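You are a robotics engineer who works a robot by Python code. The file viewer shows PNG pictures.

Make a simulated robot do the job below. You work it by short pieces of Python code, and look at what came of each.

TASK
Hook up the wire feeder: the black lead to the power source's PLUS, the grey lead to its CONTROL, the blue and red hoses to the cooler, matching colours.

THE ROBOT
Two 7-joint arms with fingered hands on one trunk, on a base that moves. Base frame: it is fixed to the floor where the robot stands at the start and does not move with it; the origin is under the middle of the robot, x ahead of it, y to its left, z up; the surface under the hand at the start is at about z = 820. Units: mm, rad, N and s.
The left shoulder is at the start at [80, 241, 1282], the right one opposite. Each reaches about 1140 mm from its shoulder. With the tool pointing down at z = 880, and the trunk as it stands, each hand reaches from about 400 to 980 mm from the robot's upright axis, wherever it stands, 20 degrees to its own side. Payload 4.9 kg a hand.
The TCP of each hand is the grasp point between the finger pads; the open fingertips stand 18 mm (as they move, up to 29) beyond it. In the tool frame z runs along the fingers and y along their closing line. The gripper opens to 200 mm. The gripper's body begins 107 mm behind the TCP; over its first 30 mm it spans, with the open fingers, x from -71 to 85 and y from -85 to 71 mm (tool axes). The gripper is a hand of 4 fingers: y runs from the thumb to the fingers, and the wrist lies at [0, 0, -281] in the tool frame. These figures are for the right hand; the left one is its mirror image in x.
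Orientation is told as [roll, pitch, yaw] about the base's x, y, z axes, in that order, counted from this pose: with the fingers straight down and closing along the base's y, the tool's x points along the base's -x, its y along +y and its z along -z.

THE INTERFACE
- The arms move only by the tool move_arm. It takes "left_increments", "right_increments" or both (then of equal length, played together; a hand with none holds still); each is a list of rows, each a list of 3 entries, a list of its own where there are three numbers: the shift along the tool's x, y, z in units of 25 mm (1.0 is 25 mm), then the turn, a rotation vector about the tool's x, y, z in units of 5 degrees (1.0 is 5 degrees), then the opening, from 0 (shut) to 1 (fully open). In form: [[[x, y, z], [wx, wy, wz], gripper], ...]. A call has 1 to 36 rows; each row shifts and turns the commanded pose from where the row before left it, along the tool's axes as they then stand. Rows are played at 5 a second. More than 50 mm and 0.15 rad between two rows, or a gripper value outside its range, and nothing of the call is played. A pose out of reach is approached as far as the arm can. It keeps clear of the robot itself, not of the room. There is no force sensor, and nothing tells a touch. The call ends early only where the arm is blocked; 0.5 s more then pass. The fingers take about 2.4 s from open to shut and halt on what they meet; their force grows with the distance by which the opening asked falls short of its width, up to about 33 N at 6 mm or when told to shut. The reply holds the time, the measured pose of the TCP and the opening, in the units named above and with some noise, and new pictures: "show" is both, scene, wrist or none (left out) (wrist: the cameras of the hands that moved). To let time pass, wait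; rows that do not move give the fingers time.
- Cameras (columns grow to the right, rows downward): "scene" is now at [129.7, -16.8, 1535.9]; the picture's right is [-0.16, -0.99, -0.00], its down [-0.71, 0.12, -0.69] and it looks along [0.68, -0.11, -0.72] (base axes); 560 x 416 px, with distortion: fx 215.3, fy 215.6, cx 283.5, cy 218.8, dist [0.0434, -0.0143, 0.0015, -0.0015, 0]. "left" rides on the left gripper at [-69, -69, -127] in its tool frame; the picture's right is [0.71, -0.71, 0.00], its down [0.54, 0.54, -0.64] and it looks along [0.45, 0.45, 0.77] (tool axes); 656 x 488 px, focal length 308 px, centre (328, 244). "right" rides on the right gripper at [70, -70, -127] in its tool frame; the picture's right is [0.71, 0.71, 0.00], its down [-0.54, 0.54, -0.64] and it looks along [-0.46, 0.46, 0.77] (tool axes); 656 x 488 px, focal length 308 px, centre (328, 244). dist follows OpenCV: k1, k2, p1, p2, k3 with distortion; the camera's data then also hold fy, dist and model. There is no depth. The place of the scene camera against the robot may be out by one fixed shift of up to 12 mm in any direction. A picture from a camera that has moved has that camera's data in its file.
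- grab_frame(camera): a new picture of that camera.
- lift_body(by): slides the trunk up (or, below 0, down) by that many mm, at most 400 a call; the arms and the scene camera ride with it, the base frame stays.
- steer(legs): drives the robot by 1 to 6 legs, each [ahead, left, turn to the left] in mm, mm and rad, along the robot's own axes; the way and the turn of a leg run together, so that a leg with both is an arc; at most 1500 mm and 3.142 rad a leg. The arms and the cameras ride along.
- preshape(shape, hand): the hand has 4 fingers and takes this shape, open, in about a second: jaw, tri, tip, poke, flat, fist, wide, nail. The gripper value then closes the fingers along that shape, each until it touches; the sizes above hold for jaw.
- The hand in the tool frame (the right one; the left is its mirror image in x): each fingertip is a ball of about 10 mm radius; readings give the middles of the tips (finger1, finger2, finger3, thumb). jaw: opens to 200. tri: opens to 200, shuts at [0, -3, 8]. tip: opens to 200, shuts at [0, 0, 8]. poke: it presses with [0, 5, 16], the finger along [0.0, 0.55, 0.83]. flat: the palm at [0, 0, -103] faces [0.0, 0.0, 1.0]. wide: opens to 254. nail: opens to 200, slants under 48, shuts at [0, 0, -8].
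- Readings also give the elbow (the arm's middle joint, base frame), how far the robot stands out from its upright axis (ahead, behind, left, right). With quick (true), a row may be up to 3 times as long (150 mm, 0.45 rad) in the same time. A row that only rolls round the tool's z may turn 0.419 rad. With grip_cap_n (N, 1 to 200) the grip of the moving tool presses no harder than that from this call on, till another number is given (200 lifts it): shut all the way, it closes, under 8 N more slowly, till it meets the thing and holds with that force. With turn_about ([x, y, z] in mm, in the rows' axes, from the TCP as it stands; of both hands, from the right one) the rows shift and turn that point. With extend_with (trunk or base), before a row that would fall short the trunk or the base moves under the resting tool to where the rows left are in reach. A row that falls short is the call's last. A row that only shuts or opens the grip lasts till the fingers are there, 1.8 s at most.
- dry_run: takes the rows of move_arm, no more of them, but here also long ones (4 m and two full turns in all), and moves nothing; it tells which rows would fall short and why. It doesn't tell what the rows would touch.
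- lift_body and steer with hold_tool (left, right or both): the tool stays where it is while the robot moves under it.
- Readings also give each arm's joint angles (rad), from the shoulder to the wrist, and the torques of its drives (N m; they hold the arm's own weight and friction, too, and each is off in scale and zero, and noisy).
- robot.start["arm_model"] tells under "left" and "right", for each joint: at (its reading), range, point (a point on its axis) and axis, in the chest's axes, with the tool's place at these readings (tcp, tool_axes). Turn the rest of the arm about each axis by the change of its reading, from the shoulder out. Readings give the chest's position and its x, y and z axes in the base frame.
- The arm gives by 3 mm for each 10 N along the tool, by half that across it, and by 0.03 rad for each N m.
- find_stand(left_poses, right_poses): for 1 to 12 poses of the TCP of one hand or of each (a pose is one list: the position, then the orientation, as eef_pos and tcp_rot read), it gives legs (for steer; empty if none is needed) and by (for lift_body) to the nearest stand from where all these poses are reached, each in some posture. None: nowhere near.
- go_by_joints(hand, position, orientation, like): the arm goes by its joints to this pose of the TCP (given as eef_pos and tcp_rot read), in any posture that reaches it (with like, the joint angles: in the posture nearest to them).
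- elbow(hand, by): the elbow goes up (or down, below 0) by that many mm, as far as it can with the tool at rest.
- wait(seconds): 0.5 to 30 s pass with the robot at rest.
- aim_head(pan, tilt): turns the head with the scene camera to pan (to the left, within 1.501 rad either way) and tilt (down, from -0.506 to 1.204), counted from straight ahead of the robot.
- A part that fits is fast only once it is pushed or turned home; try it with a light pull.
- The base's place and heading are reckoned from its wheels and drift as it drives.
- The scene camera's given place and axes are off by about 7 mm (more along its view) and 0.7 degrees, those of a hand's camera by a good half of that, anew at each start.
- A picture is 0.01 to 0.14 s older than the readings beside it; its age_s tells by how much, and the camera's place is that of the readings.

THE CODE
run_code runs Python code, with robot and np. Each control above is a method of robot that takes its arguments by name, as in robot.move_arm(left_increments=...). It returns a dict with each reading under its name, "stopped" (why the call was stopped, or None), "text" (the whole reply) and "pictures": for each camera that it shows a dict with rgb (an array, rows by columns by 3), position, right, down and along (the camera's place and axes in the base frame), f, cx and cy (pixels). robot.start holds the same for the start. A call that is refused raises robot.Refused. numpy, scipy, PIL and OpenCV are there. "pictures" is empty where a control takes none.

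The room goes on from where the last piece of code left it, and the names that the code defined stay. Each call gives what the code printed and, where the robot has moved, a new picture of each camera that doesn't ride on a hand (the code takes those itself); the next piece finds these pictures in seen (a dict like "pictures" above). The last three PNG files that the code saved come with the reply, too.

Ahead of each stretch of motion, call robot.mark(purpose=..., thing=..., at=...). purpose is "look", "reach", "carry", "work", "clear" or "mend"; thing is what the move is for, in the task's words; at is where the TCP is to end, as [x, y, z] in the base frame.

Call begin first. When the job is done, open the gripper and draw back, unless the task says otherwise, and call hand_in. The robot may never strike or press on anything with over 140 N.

Request:
begin()

```text
The code runs in /workdir/runs/start0.
time_s: 0.0
left_eef_pos: [488.9, 542.7, 1308.7]
left_tcp_rot: [0.002, 0.001, -0.001]
left_grip_width: 199.8
left_shape: jaw
left_fingertips: [[-110.0, 0.1, 8.8], [-0.2, 109.0, 8.2], [110.5, -0.5, 8.2], [0.4, -110.3, 8.1]]
left_joint angles: [-0.332, 1.986, 1.185, 1.829, -2.08, -1.803, -0.068]
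left_joint torques: [0.54, 25.78, -13.43, -6.56, 0.11, -0.03, 0.1]
left_elbow: [474.7, 146.1, 1473.9]
right_eef_pos: [498.2, -313.5, 1302.0]
right_tcp_rot: [-0.001, 0.001, 0.0]
right_grip_width: 199.5
right_shape: jaw
right_fingertips: [[108.4, 0.2, 7.5], [-1.3, 109.2, 9.0], [-109.1, -0.3, 8.4], [0.1, -110.6, 8.0]]
right_joint angles: [1.134, 1.763, -0.937, 2.054, 2.075, -2.009, -0.473]
right_joint torques: [-0.26, 24.73, 11.87, -4.99, -0.01, -0.01, 0.04]
right_elbow: [295.0, -619.9, 1392.6]
trunk travel left (down, up): [-300.0, 540.0]
robot x, y, heading: [0.5, 4.6, -0.005]
stands out: [618.0, 300.0, 664.0, 704.0]
chest position: [5.9, -1.6, 1281.8]
chest axes: [[1.0, 0.0, -0.0041], [0.0, 1.0, 0.0009], [0.0041, -0.0009, 1.0]]
head pan, tilt: [-0.164, 0.801]
at 0 s; pictures: scene
```

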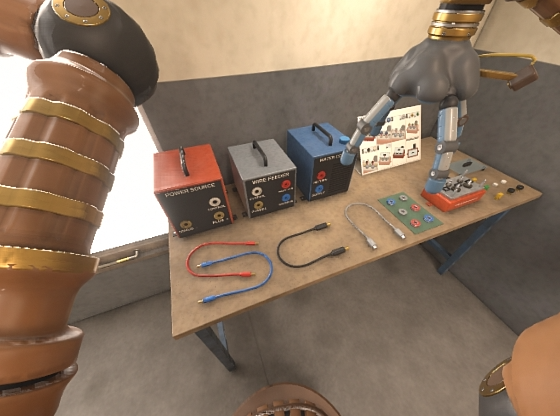

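```python
from PIL import Image
import cv2, json
print(robot.start.keys())
print(robot.start['text'])
print(robot.start['arm_model'])
P={}
for c in ['scene','left','right']:
    r=robot.grab_frame(camera=c)
    print(r.keys())
    p=r['pictures'][c]; P[c]=p
    print({k:v for k,v in p.items() if k!='rgb'})
im=Image.fromarray(P['scene']['rgb']); im.crop((140,100,440,340)).resize((1500,1200),Image.LANCZOS).save('s.png')
Image.fromarray(P['left']['rgb']).save('l.png');Image.fromarray(P['right']['rgb']).save('r.png')
```

```text
dict_keys(['stopped', 'text', 'time_s', 'left_eef_pos', 'left_tcp_rot', 'left_grip_width', 'left_shape', 'left_fingertips', 'left_joint angles', 'left_joint torques', 'left_elbow', 'right_eef_pos', 'right_tcp_rot', 'right_grip_width', 'right_shape', 'right_fingertips', 'right_joint angles', 'right_joint torques', 'right_elbow', 'trunk travel left (down, up)', 'robot x, y, heading', 'stands out', 'chest position', 'chest axes', 'head pan, tilt', 'pictures', 'arm_model'])
time_s: 0.0
left_eef_pos: [488.9, 542.7, 1308.7]
left_tcp_rot: [0.002, 0.001, -0.001]
left_grip_width: 199.8
left_shape: jaw
left_fingertips: [[-110.0, 0.1, 8.8], [-0.2, 109.0, 8.2], [110.5, -0.5, 8.2], [0.4, -110.3, 8.1]]
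left_joint angles: [-0.332, 1.986, 1.185, 1.829, -2.08, -1.803, -0.068]
left_joint torques: [0.54, 25.78, -13.43, -6.56, 0.11, -0.03, 0.1]
left_elbow: [474.7, 146.1, 1473.9]
right_eef_pos: [498.2, -313.5, 1302.0]
right_tcp_rot: [-0.001, 0.001, 0.0]
right_grip_width: 199.5
right_shape: jaw
right_fingertips: [[108.4, 0.2, 7.5], [-1.3, 109.2, 9.0], [-109.1, -0.3, 8.4], [0.1, -110.6, 8.0]]
right_joint angles: [1.134, 1.763, -0.937, 2.054, 2.075, -2.009, -0.473]
right_joint torques: [-0.26, 24.73, 11.87, -4.99, -0.01, -0.01, 0.04]
right_elbow: [295.0, -619.9, 1392.6]
trunk travel left (down, up): [-300.0, 540.0]
robot x, y, heading: [0.5, 4.6, -0.005]
stands out: [618.0, 300.0, 664.0, 704.0]
chest position: [5.9, -1.6, 1281.8]
chest axes: [[1.0, 0.0, -0.0041], [0.0, 1.0, 0.0009], [0.0041, -0.0009, 1.0]]
head pan, tilt: [-0.164, 0.801]
{'left': {'at': [-0.33214, 1.98566, 1.18473, 1.82858, -2.08043, -1.80362, -0.06859], 'range': [[-1.8675, 1.8675], [-1.15192, 2.16421], [-2.56563, 2.56563], [0.03491, 2.56563], [-2.86234, 2.86234], [-2.00713, 2.00713], [-3.00197, 3.00197]], 'point': [[74.2, 242.2, 110.5], [74.7, 242.1, 0.2], [190.5, 202.1, 54.8], [467.3, 147.2, 196.5], [494.6, 273.3, 246.7], [475.4, 545.8, 311.0], [475.9, 545.7, 241.0]], 'axis': [[-0.0041, 0.0009, 1.0], [-0.3261, -0.9453, -0.0005], [-0.8635, 0.298, -0.4069], [-0.4793, -0.2334, 0.8461], [0.0682, -0.971, -0.2293], [0.9976, 0.0683, 0.0073], [-0.0074, 0.0009, 1.0]], 'slides': [False, False, False, False, False, False, False], 'tcp': [477.5, 545.6, 30.3], 'tool_axes': [[-1.0, 0.0002, -0.0074], [0.0002, 1.0, -0.0009], [0.0074, -0.0009, -1.0]]}, 'right': {'at': [1.13429, 1.76278, -0.93689, 2.0546, 2.0745, -2.00957, -0.47298], 'range': [[-1.8675, 1.8675], [-1.15192, 2.16421], [-2.56563, 2.56563], [0.03491, 2.56563], [-2.86234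, 2.86234], [-2.00713, 2.00713], [-3.00197, 3.00197]], 'point': [[74.2, -239.7, 111.0], [74.7, -239.8, 0.7], [130.3, -359.1, 26.6], [288.1, -619.1, 111.3], [370.4, -536.7, 186.0], [485.3, -310.3, 305.9], [485.8, -310.4, 235.9]], 'axis': [[0.0041, -0.0009, -1.0], [-0.9062, -0.4228, -0.0034], [0.4142, -0.8894, 0.1933], [-0.605, -0.1104, 0.7885], [0.4093, 0.8063, 0.4269], [0.8902, -0.4556, 0.007], [0.0073, -0.0011, -1.0]], 'slides': [False, False, False, False, False, False, False], 'tcp': [487.4, -310.6, 25.2], 'tool_axes': [[-1.0, 0.0001, -0.0073], [0.0001, 1.0, -0.0011], [0.0073, -0.0011, -1.0]]}}
dict_keys(['stopped', 'text', 'taken', 'pictures'])
{'position': array([ 129.7,  -16.8, 1535.9]), 'right': array([-1.625e-01, -9.867e-01, -2.000e-04]), 'down': array([-0.7118,  0.1174, -0.6925]), 'along': array([ 0.6833, -0.1124, -0.7214]), 'f': 215.3, 'cx': 283.5, 'cy': 218.8, 'fy': 215.6, 'dist': array([ 0.0434, -0.0143,  0.0015, -0.0015,  0.    ]), 'model': 'radial', 'age_s': 0.035}
dict_keys(['stopped', 'text', 'taken', 'pictures'])
{'position': array([ 558.8,  472.4, 1435.3]), 'right': array([-0.7073, -0.7069, -0.0013]), 'down': array([-0.5414,  0.5405,  0.6439]), 'along': array([-0.4546,  0.4562, -0.7651]), 'f': 307.7, 'cx': 328.0, 'cy': 244.0, 'age_s': 0.014}
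dict_keys(['stopped', 'text', 'taken', 'pictures'])
{'position': array([ 426.9, -382.9, 1430.1]), 'right': array([-0.706 ,  0.7082,  0.0019]), 'down': array([0.5432, 0.5398, 0.6431]), 'along': array([ 0.4543,  0.4551, -0.7658]), 'f': 307.7, 'cx': 328.0, 'cy': 244.0, 'age_s': 0.023}
at 0 s; pictures: s.png, l.png, r.png
```

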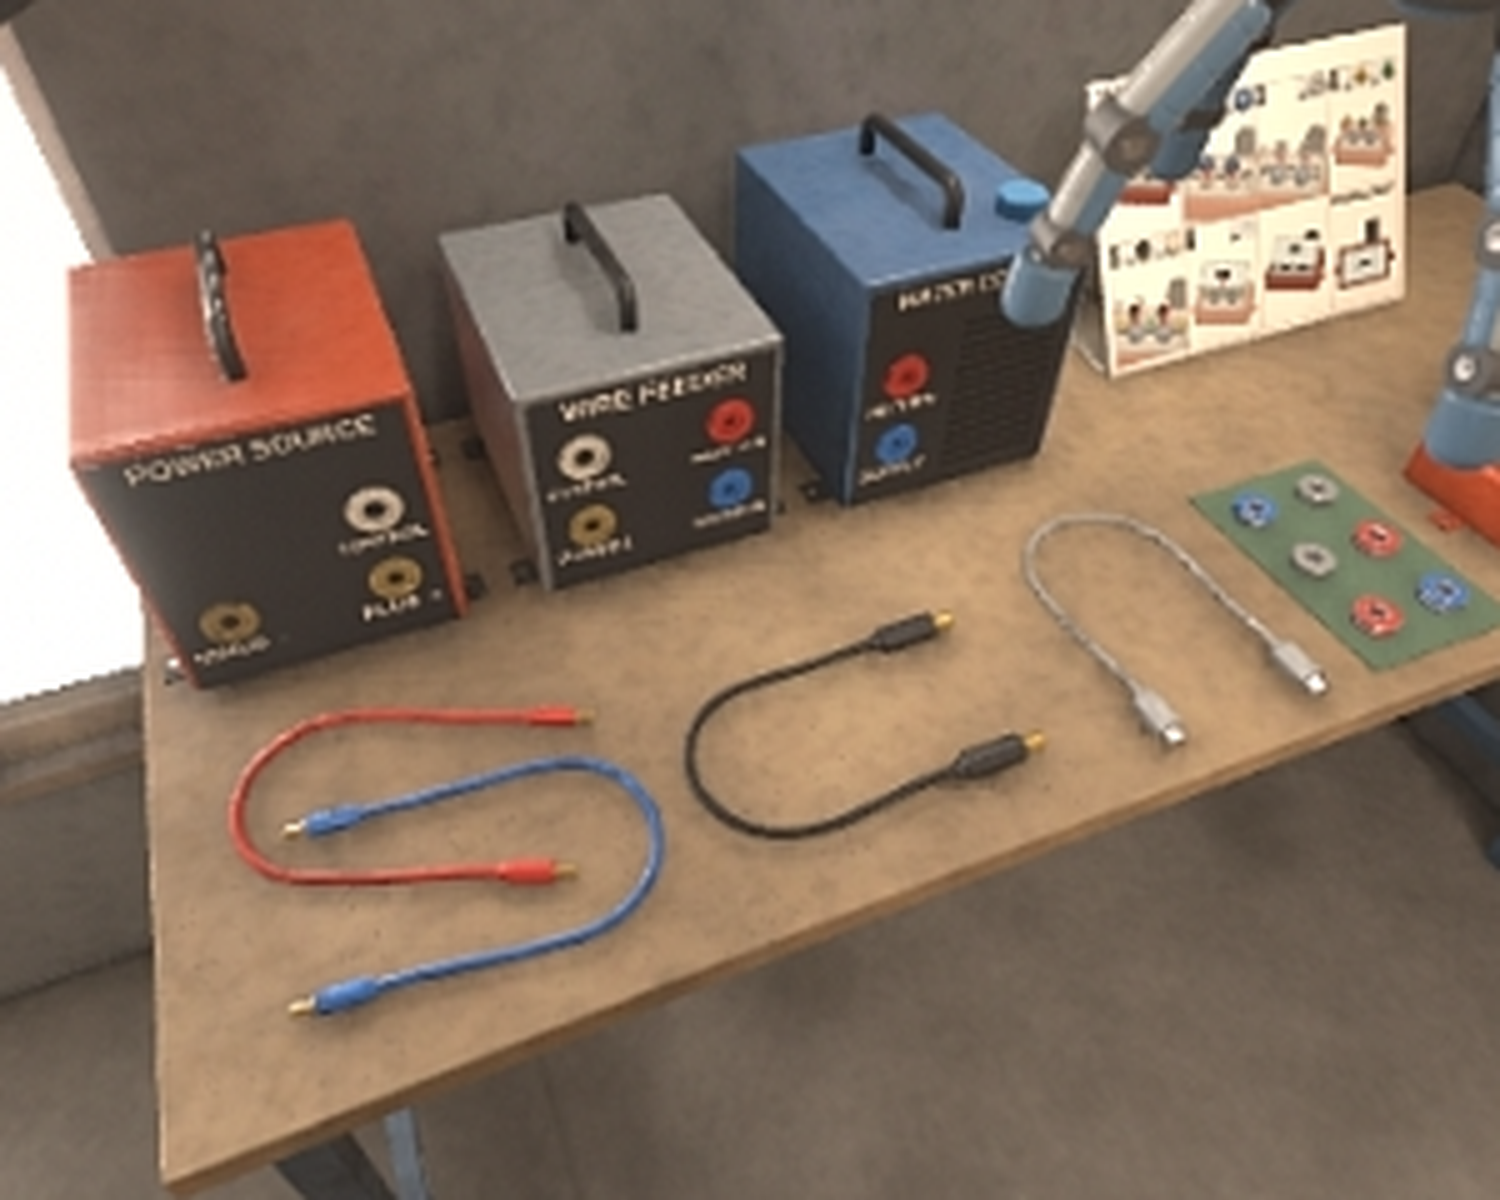

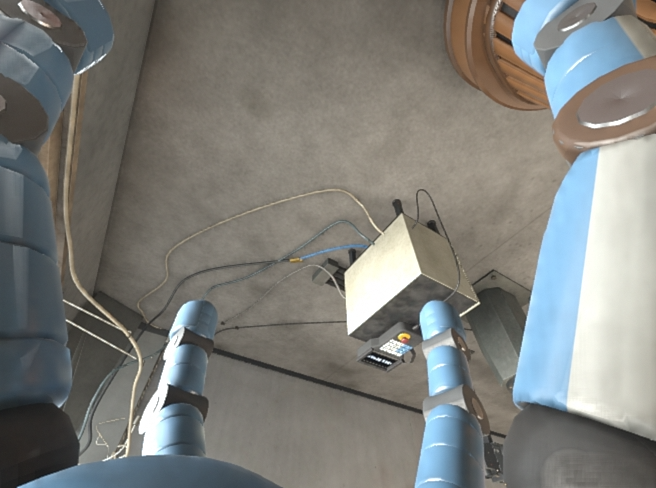

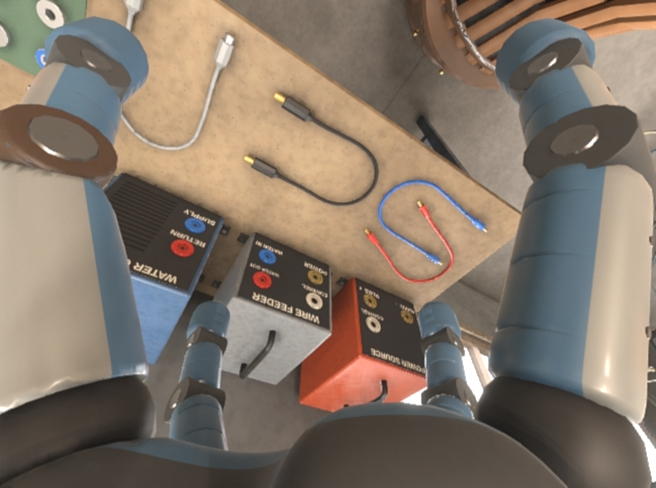

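```python
def avg(c,n=6):
    ps=[robot.grab_frame(camera=c)['pictures'][c] for _ in range(n)]
    p=dict(ps[0]); p['rgb']=np.mean([q['rgb'].astype(float) for q in ps],0).round().astype(np.uint8)
    for k in ['position','right','down','along']: p[k]=np.mean([q[k] for q in ps],0)
    return p
def crop(p,box,s,name,grid=None):
    from PIL import ImageDraw
    im=Image.fromarray(p['rgb']).crop(box); im=im.resize((int(im.width*s),int(im.height*s)),Image.BICUBIC)
    if grid:
        d=ImageDraw.Draw(im)
        for x in range((box[0]//grid+1)*grid,box[2],grid):
            X=(x-box[0]+.5)*s; d.line([(X,0),(X,8)],fill=(255,255,0)); d.text((X+2,8),str(x),fill=(255,255,0))
        for y in range((box[1]//grid+1)*grid,box[3],grid):
            Y=(y-box[1]+.5)*s; d.line([(0,Y),(8,Y)],fill=(255,255,0)); d.text((10,Y-5),str(y),fill=(255,255,0))
    im.save(name)
S0=avg('scene');R0=avg('right')
crop(R0,(150,190,450,360),5,'a.png',20)
crop(R0,(200,20,520,300),4.5,'b.png',20)
crop(S0,(150,140,360,250),7,'c.png',10)
```

```text
at 0 s; pictures: a.png, b.png, c.png
```

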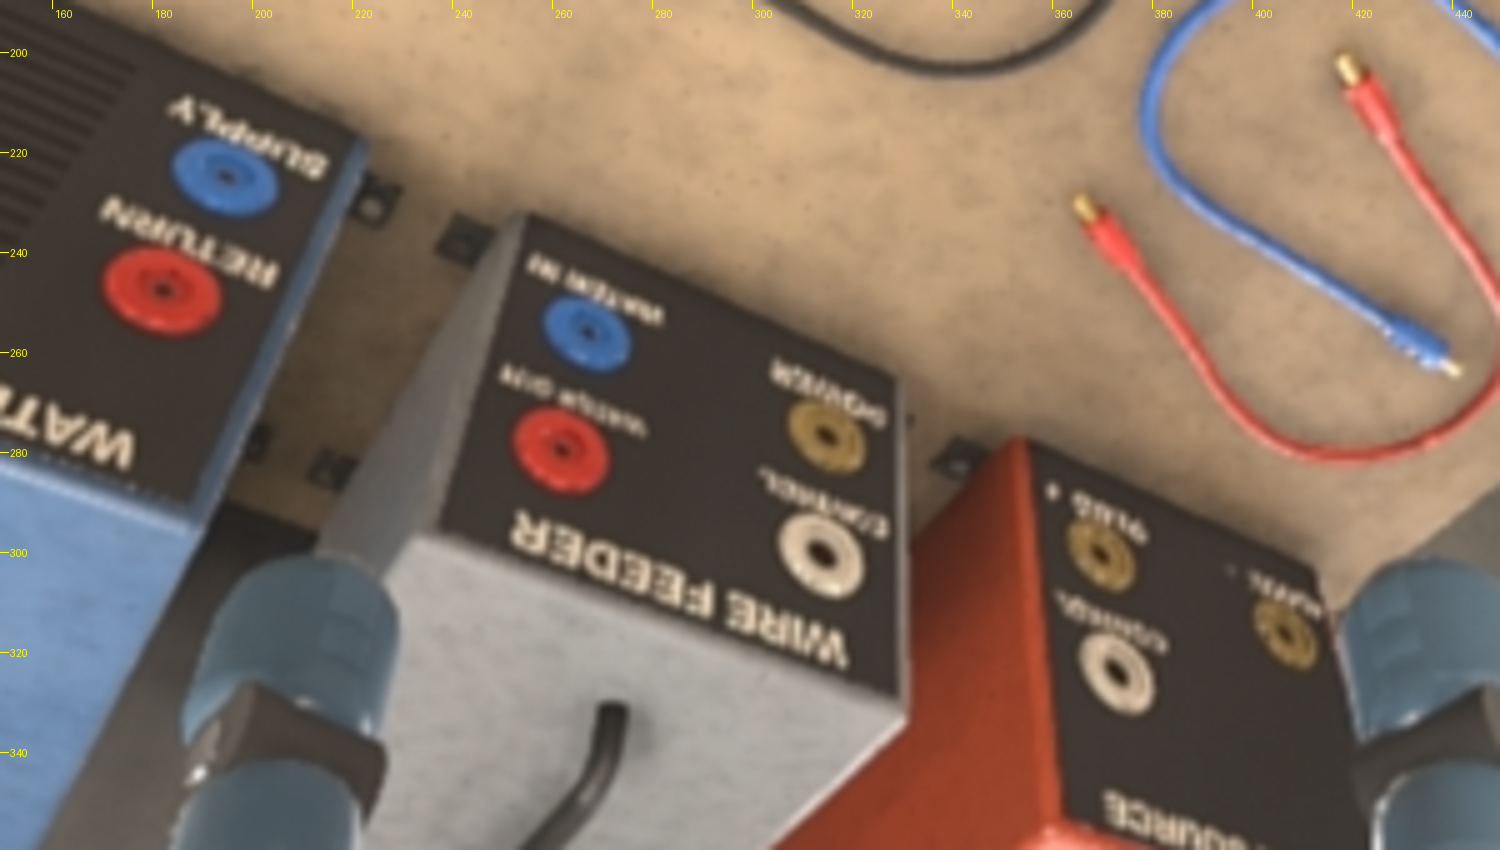

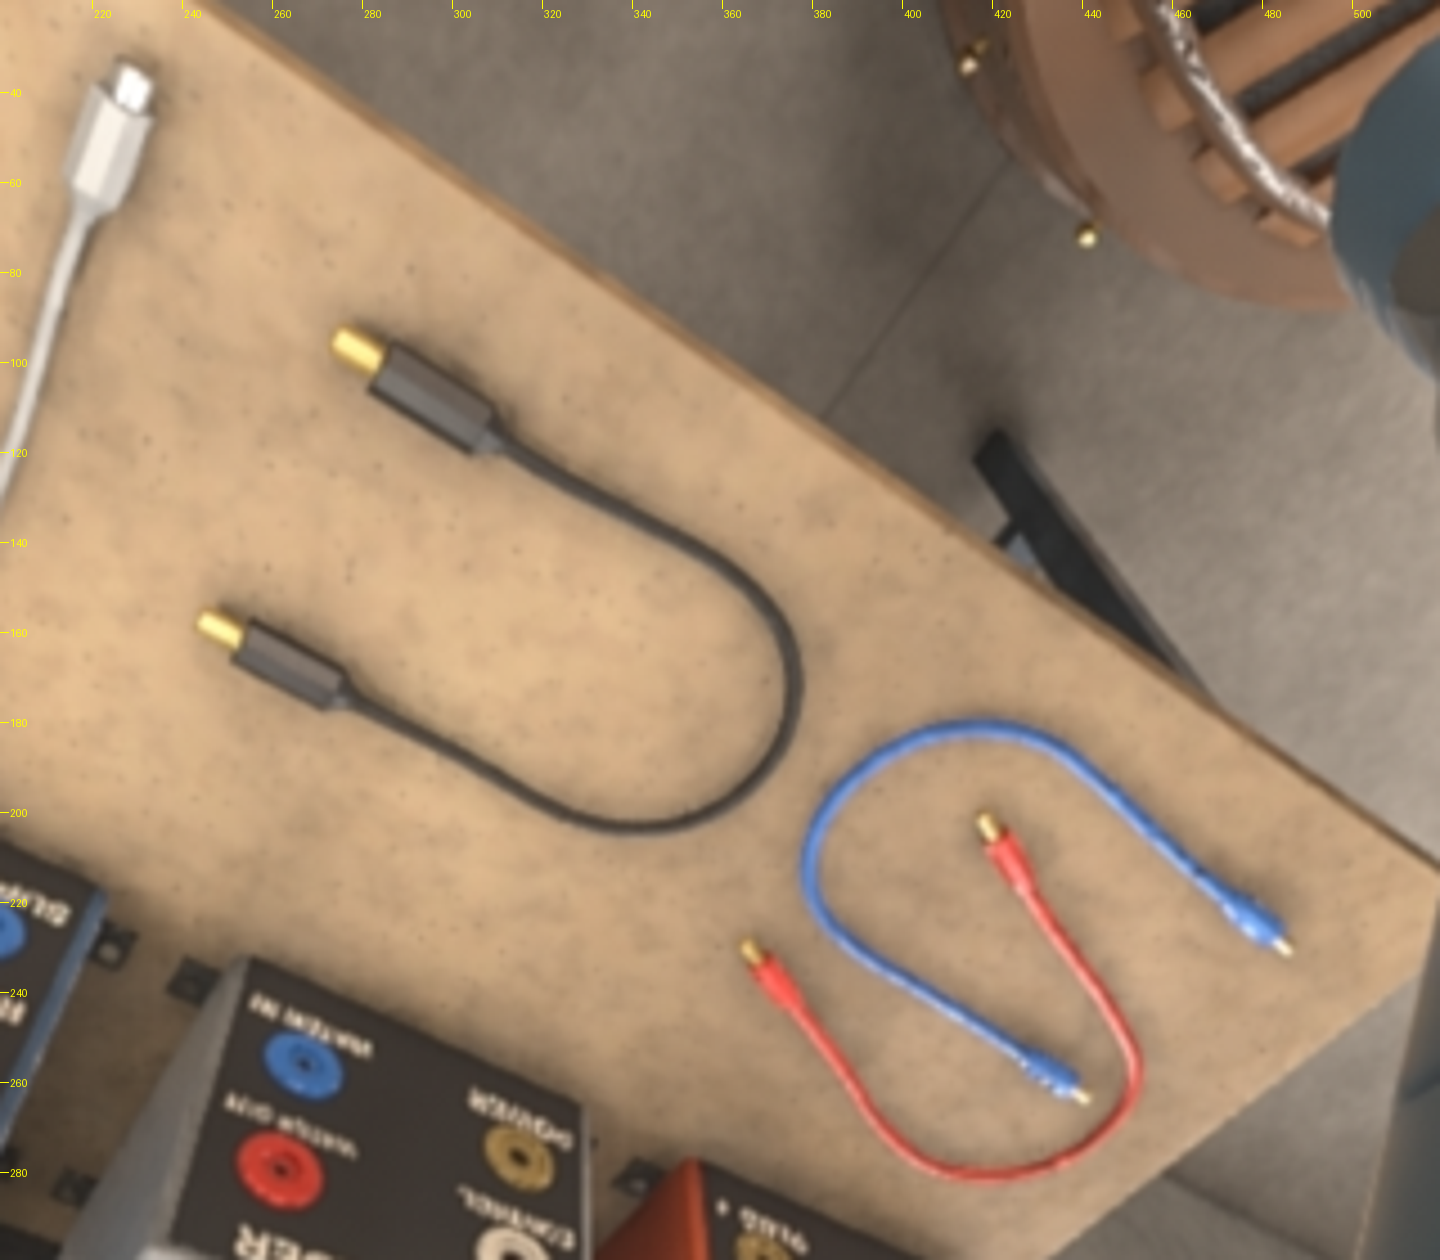

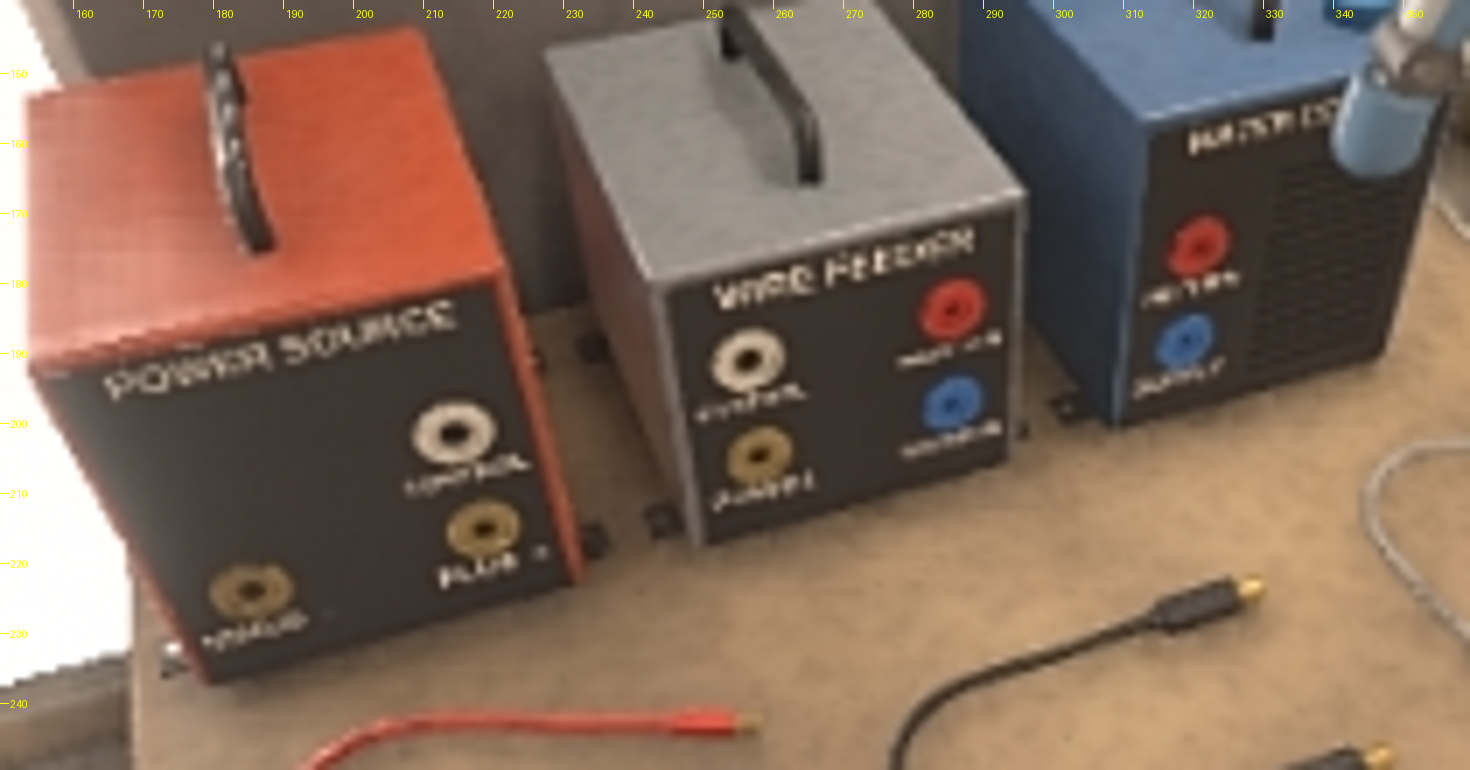

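```python
from scipy.spatial.transform import Rotation as Rot
from scipy.optimize import least_squares
np.set_printoptions(precision=1,suppress=True,linewidth=160)
def ray(p,uv):
    uv=np.array(uv,float)
    if 'dist' in p:
        K=np.array([[p['f'],0,p['cx']],[0,p['fy'],p['cy']],[0,0,1]])
        x,y=cv2.undistortPoints(uv.reshape(1,1,2),K,np.array(p['dist'])).ravel()
    else: x,y=(uv[0]-p['cx'])/p['f'],(uv[1]-p['cy'])/p['f']
    d=p['right']*x+p['down']*y+p['along']; return np.array(p['position'],float),d/np.linalg.norm(d)
def proj(p,X):
    v=np.array(X,float)-p['position']; c=np.array([v@p['right'],v@p['down'],v@p['along']])
    if 'dist' in p:
        K=np.array([[p['f'],0,p['cx']],[0,p['fy'],p['cy']],[0,0,1]])
        return cv2.projectPoints(c.reshape(1,3),np.zeros(3),np.zeros(3),K,np.array(p['dist']))[0].ravel()
    return np.array([p['cx']+p['f']*c[0]/c[2],p['cy']+p['f']*c[1]/c[2]])
def tri(obs):
    A=np.zeros((3,3));b=np.zeros(3);rs=[ray(p,uv) for p,uv in obs]
    for o,d in rs:
        M=np.eye(3)-np.outer(d,d);A+=M;b+=M@o
    X=np.linalg.solve(A,b)
    return X,[float(np.linalg.norm(np.cross(X-o,d))) for o,d in rs]
def onz(p,uv,z):
    o,d=ray(p,uv);return o+d*(z-o[2])/d[2]
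def C(box,s): return lambda X,Y:(box[0]+X/s-.5,box[1]+Y/s-.5)
a=C((150,190),5);b=C((200,20),4.5);c=C((150,140),7);s=C((140,100),5)
pts={'c_sup':(a(227,177),c(1186,341)),'c_ret':(a(163,290),c(1200,246)),'f_in':(a(589,333),c(953,403)),'f_out':(a(562,450),c(954,308)),
'f_pow':(a(828,436),c(760,455)),'f_ctl':(a(822,553),c(748,359)),'p_plus':(a(1101,554),c(484,528)),'p_ctl':(a(1118,673),c(455,433)),'p_minus':(a(1286,634),c(252,590)),
'f_bl':(a(902,378),c(696,546)),'f_br':(a(520,211),c(1012,462)),'f_tl':(a(906,716),c(651,280)),'f_tr':(a(420,535),c(1024,192)),
'p_br':(a(1020,437),c(582,582)),'p_bl':(a(1316,570),c(206,684)),'c_bl':(a(367,142),c(1115,428)),'c_tl':(a(196,530),c(1143,120)),
'k1tip':(b(336,340),s(1044,740)),'k1back':(b(487,432),s(958,765)),'k2tip':(b(201,621),s(953,620)),'k2back':(b(336,692),s(878,640)),
'r1tip':(b(983,815),s(577,869)),'r2tip':(b(745,942),s(594,715)),'b1tip':(b(1291,952),s(291,1008)),'b2tip':(b(1089,1100),s(283,830)),
'g1tip':(b(137,68),s(1178,743)),'tabcorner':((520,212),s(165,1185))}
W={}
for k,(u,v) in pts.items():
    W[k],e=tri([(R0,u),(S0,v)]);print(k,W[k],np.round(e,1))
```

```text
c_sup [ 893.  -309.3  909.9] [1.7 1.7]
c_ret [ 892.6 -309.6  984.3] [0.8 0.8]
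f_in [ 859.6 -146.   906.6] [1.5 1.5]
f_out [ 859.7 -146.4  980.9] [1. 1.]
f_pow [833.7 -19.8 903.7] [1.6 1.6]
f_ctl [835.  -19.7 977.3] [0.6 0.6]
p_plus [799.2 146.3 900.9] [1.6 1.6]
p_ctl [798.3 145.8 976.4] [1.6 1.6]
p_minus [771.1 273.2 900.1] [1.9 1.9]
f_bl [829.5  27.5 833.2] [0.4 0.4]
f_br [ 874.  -189.   838.1] [3.5 3.5]
f_tl [ 829.1   27.7 1043.1] [0.7 0.7]
f_tr [ 873.2 -190.2 1047. ] [0.5 0.5]
p_br [809.7 100.8 836.7] [3.3 3.3]
p_bl [765.9 319.7 831.4] [1.8 1.8]
c_bl [ 887.2 -264.6  845. ] [2.1 2.1]
c_tl [ 889.6 -262.6 1077.6] [0. 0.]
k1tip [ 593.1 -347.9  846.1] [5.2 5.2]
k1back [ 582.8 -278.8  837.5] [1.2 1.2]
k2tip [ 725.9 -317.4  848.1] [4.6 4.6]
k2back [ 717.1 -250.4  840.7] [1.9 1.9]
r1tip [543.5  21.7 836. ] [2.8 2.8]
r2tip [679.8  -2.1 836.5] [2.2 2.2]
b1tip [475.4 213.2 834.7] [3.3 3.3]
b2tip [613.6 234.  833.8] [2.3 2.3]
g1tip [ 575.  -452.5  841.9] [3.8 3.8]
tabcorner [396.9 295.1 765.3] [5.9 5.9]
at 0 s; pictures: none, as the robot has not moved
```

```python
crop(S0,(320,0,560,220),6,'a.png',20)
crop(R0,(0,0,656,488),2,'b.png',40)
crop(R0,(80,0,320,180),6,'c.png',20)
import importlib
for m in ['mujoco','matplotlib','numba','skimage']:
    print(m, importlib.util.find_spec(m) is not None)
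```

```text
mujoco True
matplotlib False
numba False
skimage False
at 0 s; pictures: a.png, b.png, c.png
```

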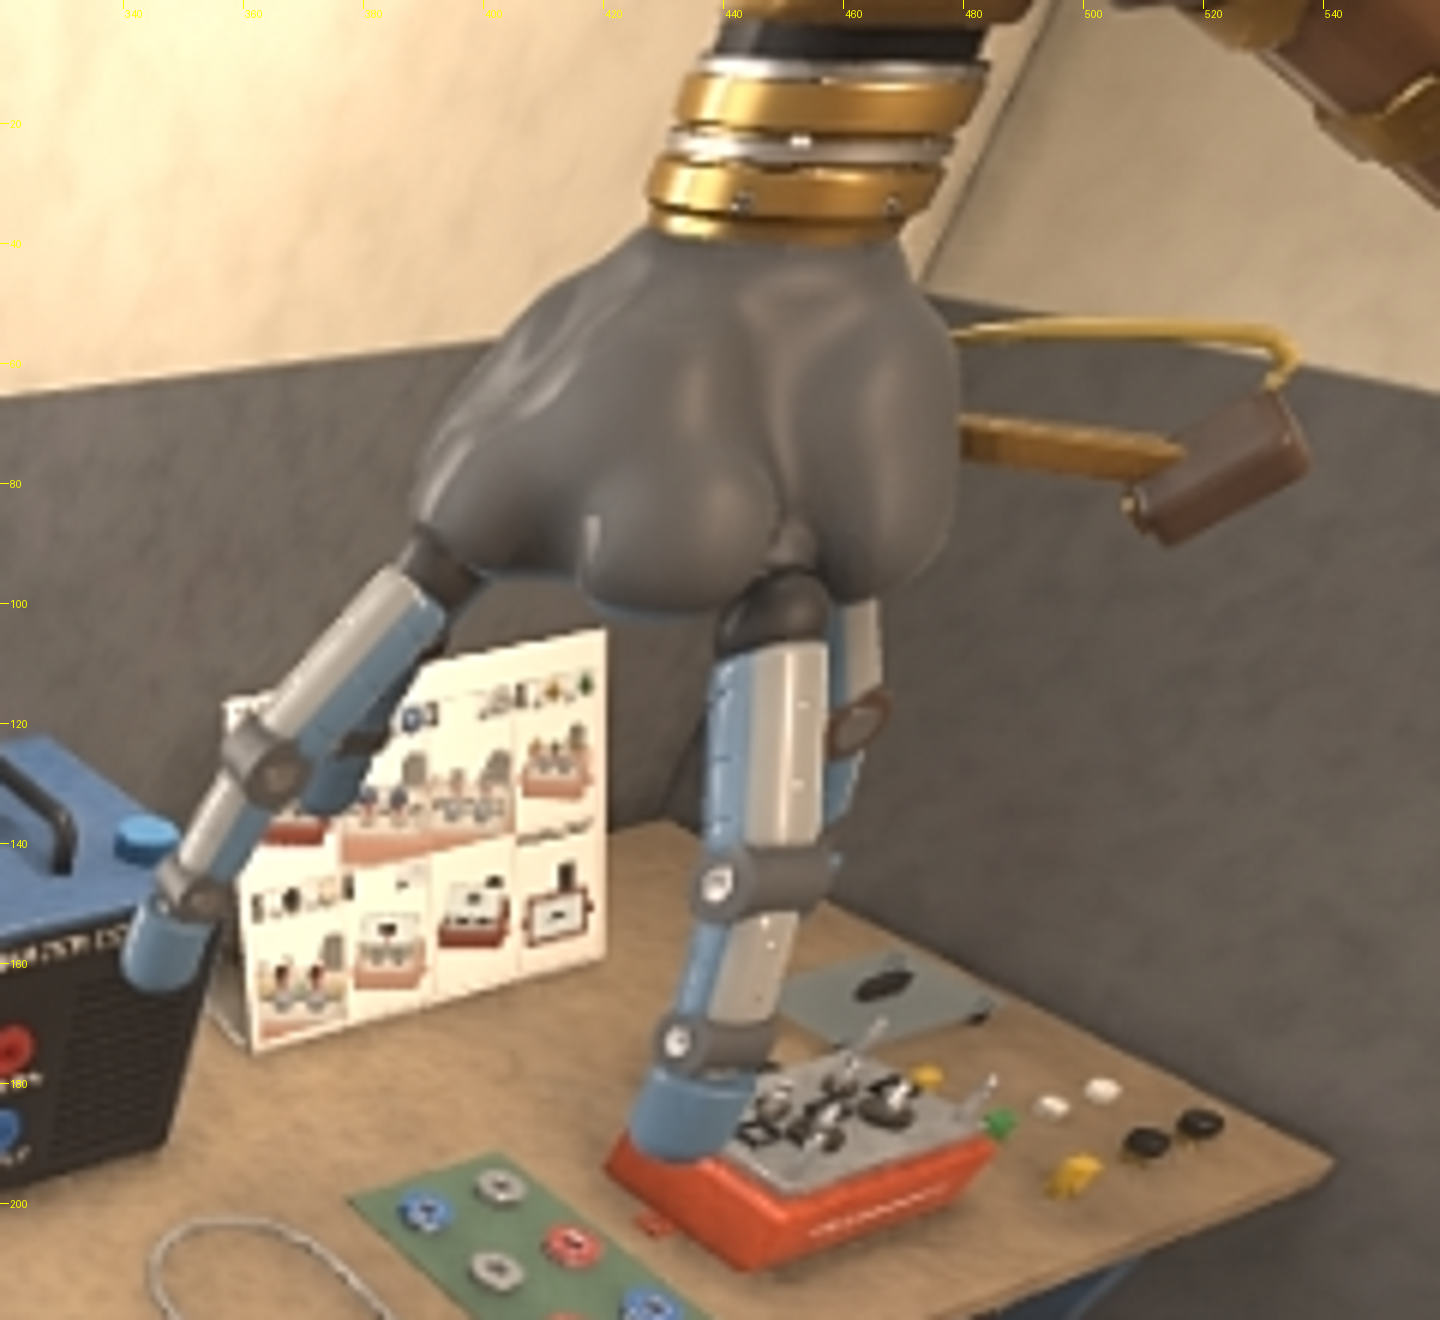

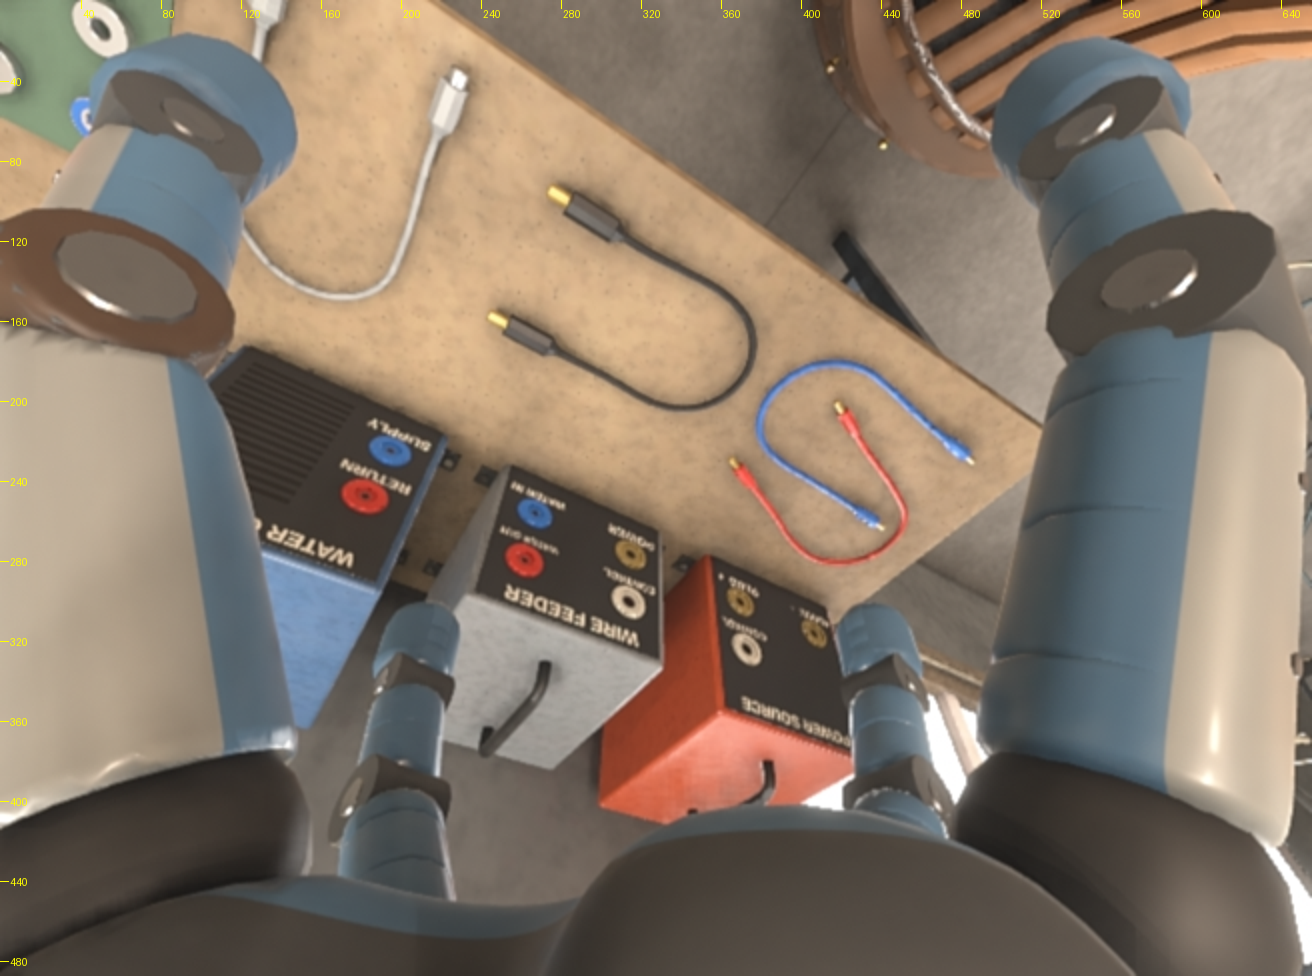

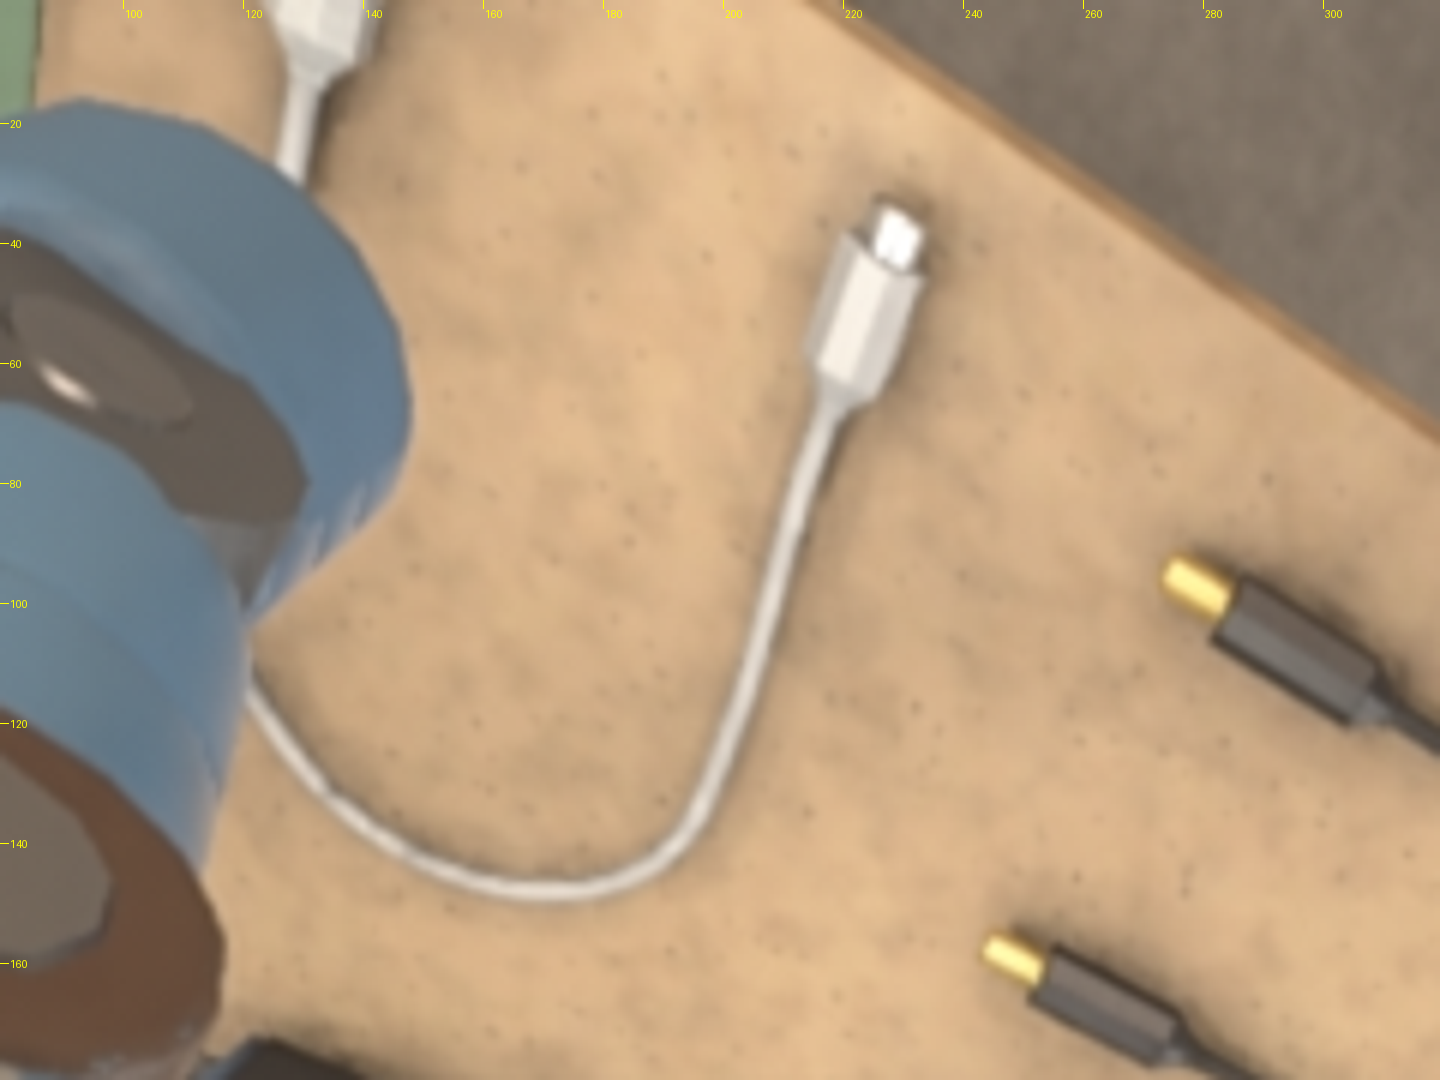

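```python
import time
from scipy.spatial.transform import Slerp
Z=np.array([0,0,1.])
R_DEF=np.diag([-1.,1,-1])
def rpy2R(r): return Rot.from_euler('xyz',r).as_matrix()@R_DEF
def R2rpy(R): return Rot.from_matrix(R@R_DEF.T).as_euler('xyz')
AM=robot.start['arm_model']
CH=dict(p=np.array(robot.start['chest position']),R=np.array(robot.start['chest axes']).T)
def fk(h,q,full=False):
    m=AM[h];R=np.eye(3);t=np.zeros(3);pts=[]
    for i in range(7):
        ax=np.array(m['axis'][i]);ax=ax/np.linalg.norm(ax);p=np.array(m['point'][i])
        pts.append(R@p+t)
        Ri=Rot.from_rotvec(ax*(q[i]-m['at'][i])).as_matrix()
        t=t+R@(p-Ri@p);R=R@Ri
    P=CH['R']@(R@np.array(m['tcp'])+t)+CH['p'];RR=CH['R']@R@np.array(m['tool_axes']).T
    if full: return P,RR,[CH['R']@x+CH['p'] for x in pts]
    return P,RR
def ik(h,P,R,q0,w=0.02):
    rg=np.array(AM[h]['range'])
    def f(q):
        p,r=fk(h,q);return np.r_[(p-P)/100,Rot.from_matrix(r@R.T).as_rotvec()*3,w*(q-q0)]
    s=least_squares(f,np.clip(q0,rg[:,0]+.02,rg[:,1]-.02),bounds=(rg[:,0]+.01,rg[:,1]-.01))
    return s.x,np.linalg.norm(s.fun[:6])*100
CAMDIR={'left':np.array([-1,-1,0])/2**.5,'right':np.array([1,-1,0])/2**.5}
def graspR(h,psi,th,side,pitch=0):
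    # psi heading of plug (deg), th tilt from vertical, side: where the camera is ('L','R','T')
    ps,t=np.radians(psi),np.radians(th+pitch)
    a=np.array([np.cos(ps),np.sin(ps),0]);v=np.cross(Z,a)
    z=np.sin(t)*a-np.cos(t)*Z;u=np.cos(t)*a+np.sin(t)*Z
    c={'L':v,'R':-v,'T':u}[side];ez=np.array([0,0,1.]);ct=CAMDIR[h]
    return np.c_[c,np.cross(z,c),z]@np.c_[ct,np.cross(ez,ct),ez].T
np.set_printoptions(precision=2,suppress=True,linewidth=170)
q0={h:np.array(AM[h]['at']) for h in AM}
for h in AM: print(h,fk(h,q0[h])[0])
rng=np.random.default_rng(0)
def sols(h,P,R,n=25):
    rg=np.array(AM[h]['range']);out=[]
    for i in range(n):
        q,e=ik(h,np.array(P,float),R,rng.uniform(rg[:,0],rg[:,1]),w=0.002)
        if e<1:
            mg=np.min(np.minimum(q-rg[:,0],rg[:,1]-q));out.append((mg,q,fk(h,q,True)[2][3]))
    out.sort(key=lambda x:-x[0]);return out
for nm,h,P,psi,side in [('k2','left',(718,-265,860),-80,'R'),('plus','left',(760,138,920),11.6,'R'),('g1','right',(615,-445,860),190,'L'),('pctl','right',(760,138,995),11.6,'L')]:
    print(nm)
    for mg,q,e in sols(h,P,graspR(h,psi,58,side),14)[:5]: print('  ',round(mg,2),q,e)
ps=[robot.grab_frame(camera='right')['pictures']['right'] for _ in range(5)]
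for p in ps: print(p['position'],p['along']*1000)
# hand outline from the scene picture
T=np.array(robot.start['right_eef_pos'])
for uv in [(479,65),(478,85),(388,84),(470,35),(428,35),(537,76),(535,57)]:
    o,d=ray(S0,uv);n=np.cross(d,Z);n/=np.linalg.norm(n);tt=((T-o)[:2]@d[:2])/(d[:2]@d[:2]);print(uv,'r',round(abs((T-o)@n),1),'z',round(T[2]-(o+d*tt)[2],1))
```

```text
left [ 483.52  543.97 1310.63]
right [ 493.4  -312.22 1304.72]
k2
   1.04 [ 0.16  0.68 -0.96  1.41  1.15 -0.96  0.08] [381.11 254.26 948.47]
   0.7 [ 0.28  1.3  -1.87  1.41  1.92 -0.29  0.12] [ 502.7   318.56 1149.94]
   0.69 [-0.51  0.51  0.12  1.41  0.78 -1.32 -0.19] [303.74 122.35 910.52]
   0.42 [ 0.18  1.51 -2.14  1.41  0.1   0.13  2.2 ] [ 524.65  284.69 1231.45]
   0.31 [ 0.12  1.58 -2.25  1.41 -2.36 -0.18 -1.52] [ 528.56  263.96 1260.49]
plus
   0.51 [ 0.75  0.49 -1.34  2.05 -0.28 -1.48  1.65] [266.65 359.93 891.01]
   0.51 [-0.49  0.18  0.19  2.05 -0.47 -1.3   1.18] [189.5 190.5 849.1]
   0.51 [-0.34  0.18  0.02  2.05 -0.46 -1.31  1.21] [193.04 201.28 848.9 ]
   0.23 [-1.09  0.26  0.88  2.05  2.64  1.22 -2.11] [172.86 131.27 856.19]
   0.18 [-0.99  1.86  2.39  2.05  0.28 -0.65 -1.48] [ 342.68 -110.26 1381.78]
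g1
   0.01 [0.   1.53 2.56 0.74 0.19 1.8  0.25] [ 525.78 -265.8  1228.66]
   0.01 [-0.17  1.25  1.68  0.74  0.99  2.   -0.05] [ 504.83 -212.08 1137.82]
   0.01 [ 0.46  1.49 -2.4   0.74 -1.    2.    0.73] [ 490.37 -412.93 1216.43]
   0.01 [ 0.46  1.49 -2.4   0.74 -1.    2.    0.73] [ 490.37 -412.94 1216.43]
   0.01 [ 0.46  1.49 -2.4   0.74  2.15 -2.   -2.41] [ 490.37 -412.91 1216.34]
pctl
   0.64 [-1.23  0.55  0.77  1.89 -0.5  -1.23  0.81] [193.92  -7.02 916.11]
   0.53 [ 0.26  1.48 -1.81  1.89  0.37 -1.37  2.47] [ 520.94 -314.77 1233.52]
   0.34 [ 0.19  1.67 -1.97  1.89  0.46 -1.28  2.66] [ 526.14 -290.21 1309.25]
   0.17 [-0.98  0.46  0.42  1.89  2.7   1.3  -2.18] [225.83 -57.12 899.12]
   0.12 [ 1.74 -0.67 -2.11  1.89 -0.56 -1.15  0.66] [166.21  42.04 944.4 ]
[ 426.9 -382.9 1430.1] [ 454.3  455.1 -765.8]
[ 426.9 -382.9 1430.1] [ 454.3  455.1 -765.8]
[ 426.9 -382.9 1430.1] [ 454.3  455.1 -765.8]
[ 426.9 -382.9 1430.1] [ 454.3  455.1 -765.8]
[ 426.9 -382.9 1430.1] [ 454.3  455.1 -765.8]
(479, 65) r 58.2 z -158.3
(478, 85) r 69.8 z -135.4
(388, 84) r 55.1 z -121.3
(470, 35) r 30.4 z -189.3
(428, 35) r 21.4 z -186.6
(537, 76) r 124.5 z -157.5
(535, 57) r 110.9 z -175.3
at 0 s; pictures: none, as the robot has not moved
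```

```python
def ik_sw(h,P,R,sw,qs):
    # sw: elbow swivel, 0 = straight below the shoulder-wrist line, +90 = outward
    P=np.array(P,float);rg=np.array(AM[h]['range']);Wr=P-R[:,2]*281
    S=fk(h,qs,True)[2][1];d=(Wr-S)/np.linalg.norm(Wr-S);dn=-Z+d*d[2];dn/=np.linalg.norm(dn);ou=np.cross(d,dn)*(1 if h=='left' else -1)
    e=np.cos(np.radians(sw))*dn+np.sin(np.radians(sw))*ou
    def f(q):
        p,r,pts=fk(h,q,True);v=pts[3]-S;v=v-d*(v@d);v/=np.linalg.norm(v)+1e-9
        return np.r_[(p-P)/100,Rot.from_matrix(r@R.T).as_rotvec()*3,(v-e)]
    s=least_squares(f,qs);q=s.x;return q,np.min(np.minimum(q-rg[:,0],rg[:,1]-q)),fk(h,q,True)[2][3],np.linalg.norm(s.fun)
for sw in [20,45,70]:
    qs=np.array([0.16,0.68,-0.96,1.41,1.15,-0.96,0.08]);print('swivel',sw)
    for nm,P,psi in [('k2',(718,-265,860),-80),('m',(720,-150,920),-55),('m',(720,0,920),-20),('plus',(760,138,920),11.6),('k1',(583,-290,860),-80),('pow',(795,-28,920),11.6)]:
        qs,mg,e,r=ik_sw('left',P,graspR('left',psi,58,'R'),sw,qs);print('  ',nm,qs,round(mg,2),e,round(r,3))
def rows_to(P0,R0_,poses):
    rows=[];P,R=np.array(P0,float),R0_
    for p,r,g in poses:
        d=R.T@(np.array(p)-P);w=Rot.from_matrix(R.T@r).as_rotvec()
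        rows.append([(d/25).tolist(),(np.degrees(w)/5).tolist(),float(np.clip(g,0,1))]);P,R=np.array(p,float),r
    return rows
CMD={h:[np.array(robot.start[h+'_eef_pos']),rpy2R(robot.start[h+'_tcp_rot']),1.0] for h in AM}
Rk=graspR('left',-80,58,'R');print(R2rpy(Rk),np.degrees(Rot.from_matrix(Rk@CMD['left'][1].T).magnitude()))
r=robot.dry_run(left_increments=rows_to(*CMD['left'][:2],[((700,-200,1000),Rk,.3),((718,-265,860),Rk,.3),((740,138,920),graspR('left',11.6,58,'R'),0)]))
print(r)
```

```text
swivel 20
   k2 [-0.02  0.57 -0.62  1.41  1.02 -1.11 -0.  ] 0.9 [349.96 210.61 923.82] 0.0
   m [ 0.32  0.43 -0.87  1.86  0.62 -1.13  0.55] 0.7 [290.9  276.07 886.7 ] 0.0
   m [ 0.73  0.33 -1.27  2.12  0.03 -1.23  1.13] 0.45 [222.87 315.61 862.62] 0.0
   plus [ 0.64  0.35 -1.14  2.05 -0.35 -1.43  1.5 ] 0.51 [239.32 311.66 867.88] 0.0
   k1 [ 0.15  0.39 -0.92  1.76  0.84 -1.09  0.24] 0.8 [278.24 237.36 878.66] 0.0
   pow [-0.    0.48 -0.76  1.75 -0.48 -1.5   1.68] 0.51 [314.4  210.92 899.62] 0.0
swivel 45
   k2 [ 0.25  0.78 -1.18  1.41  1.26 -0.84  0.14] 1.16 [407.24 283.27 976.7 ] 0.0
   m [ 0.58  0.74 -1.37  1.86  0.68 -0.91  0.89] 0.7 [358.65 374.88 955.85] 0.0
   m [ 0.83  0.69 -1.6   2.12  0.07 -1.21  1.55] 0.45 [302.23 423.49 936.83] 0.0
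   plus [ 0.81  0.7  -1.53  2.05 -0.18 -1.54  1.87] 0.47 [311.01 420.55 941.07] 0.0
   k1 [ 0.39  0.69 -1.43  1.76  0.95 -0.82  0.51] 0.8 [364.84 313.75 942.02] 0.0
   pow [ 0.28  0.76 -1.29  1.75 -0.22 -1.62  2.  ] 0.39 [395.74 290.   965.81] 0.0
swivel 70
   k2 [ 0.31  1.05 -1.56  1.41  1.53 -0.55  0.22] 1.0 [ 462.43  321.02 1059.64] 0.0
   m [ 0.6   1.07 -1.67  1.86  0.65 -0.68  1.29] 0.7 [ 425.53  428.58 1064.35] 0.0
   m [ 0.77  1.06 -1.8   2.12  0.11 -1.18  1.97] 0.45 [ 383.74  480.34 1053.29] 0.0
   plus [ 0.77  1.06 -1.76  2.05  0.02 -1.57  2.26] 0.44 [ 385.97  480.03 1055.95] 0.0
   k1 [ 0.39  1.02 -1.72  1.76  0.96 -0.53  0.83] 0.8 [ 444.77  346.48 1041.43] 0.0
   pow [ 0.33  1.08 -1.62  1.75  0.07 -1.65  2.35] 0.36 [ 466.64  327.81 1069.7 ] 0.0
[ 0.85 -0.64 -2.48] 132.35987580525818
{'stopped': None, 'text': 'every row is in reach\nleft fingertips at the last pose, as now bent (base frame): [[801.0, 73.0, 984.0], [770.0, 225.0, 983.0], [690.0, 208.0, 851.0], [721.0, 56.0, 852.0]]', 'every row is in reach': '', 'left fingertips at the last pose, as now bent (base frame)': [[801.0, 73.0, 984.0], [770.0, 225.0, 983.0], [690.0, 208.0, 851.0], [721.0, 56.0, 852.0]], 'pictures': {}}
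at 0 s; pictures: scene
```

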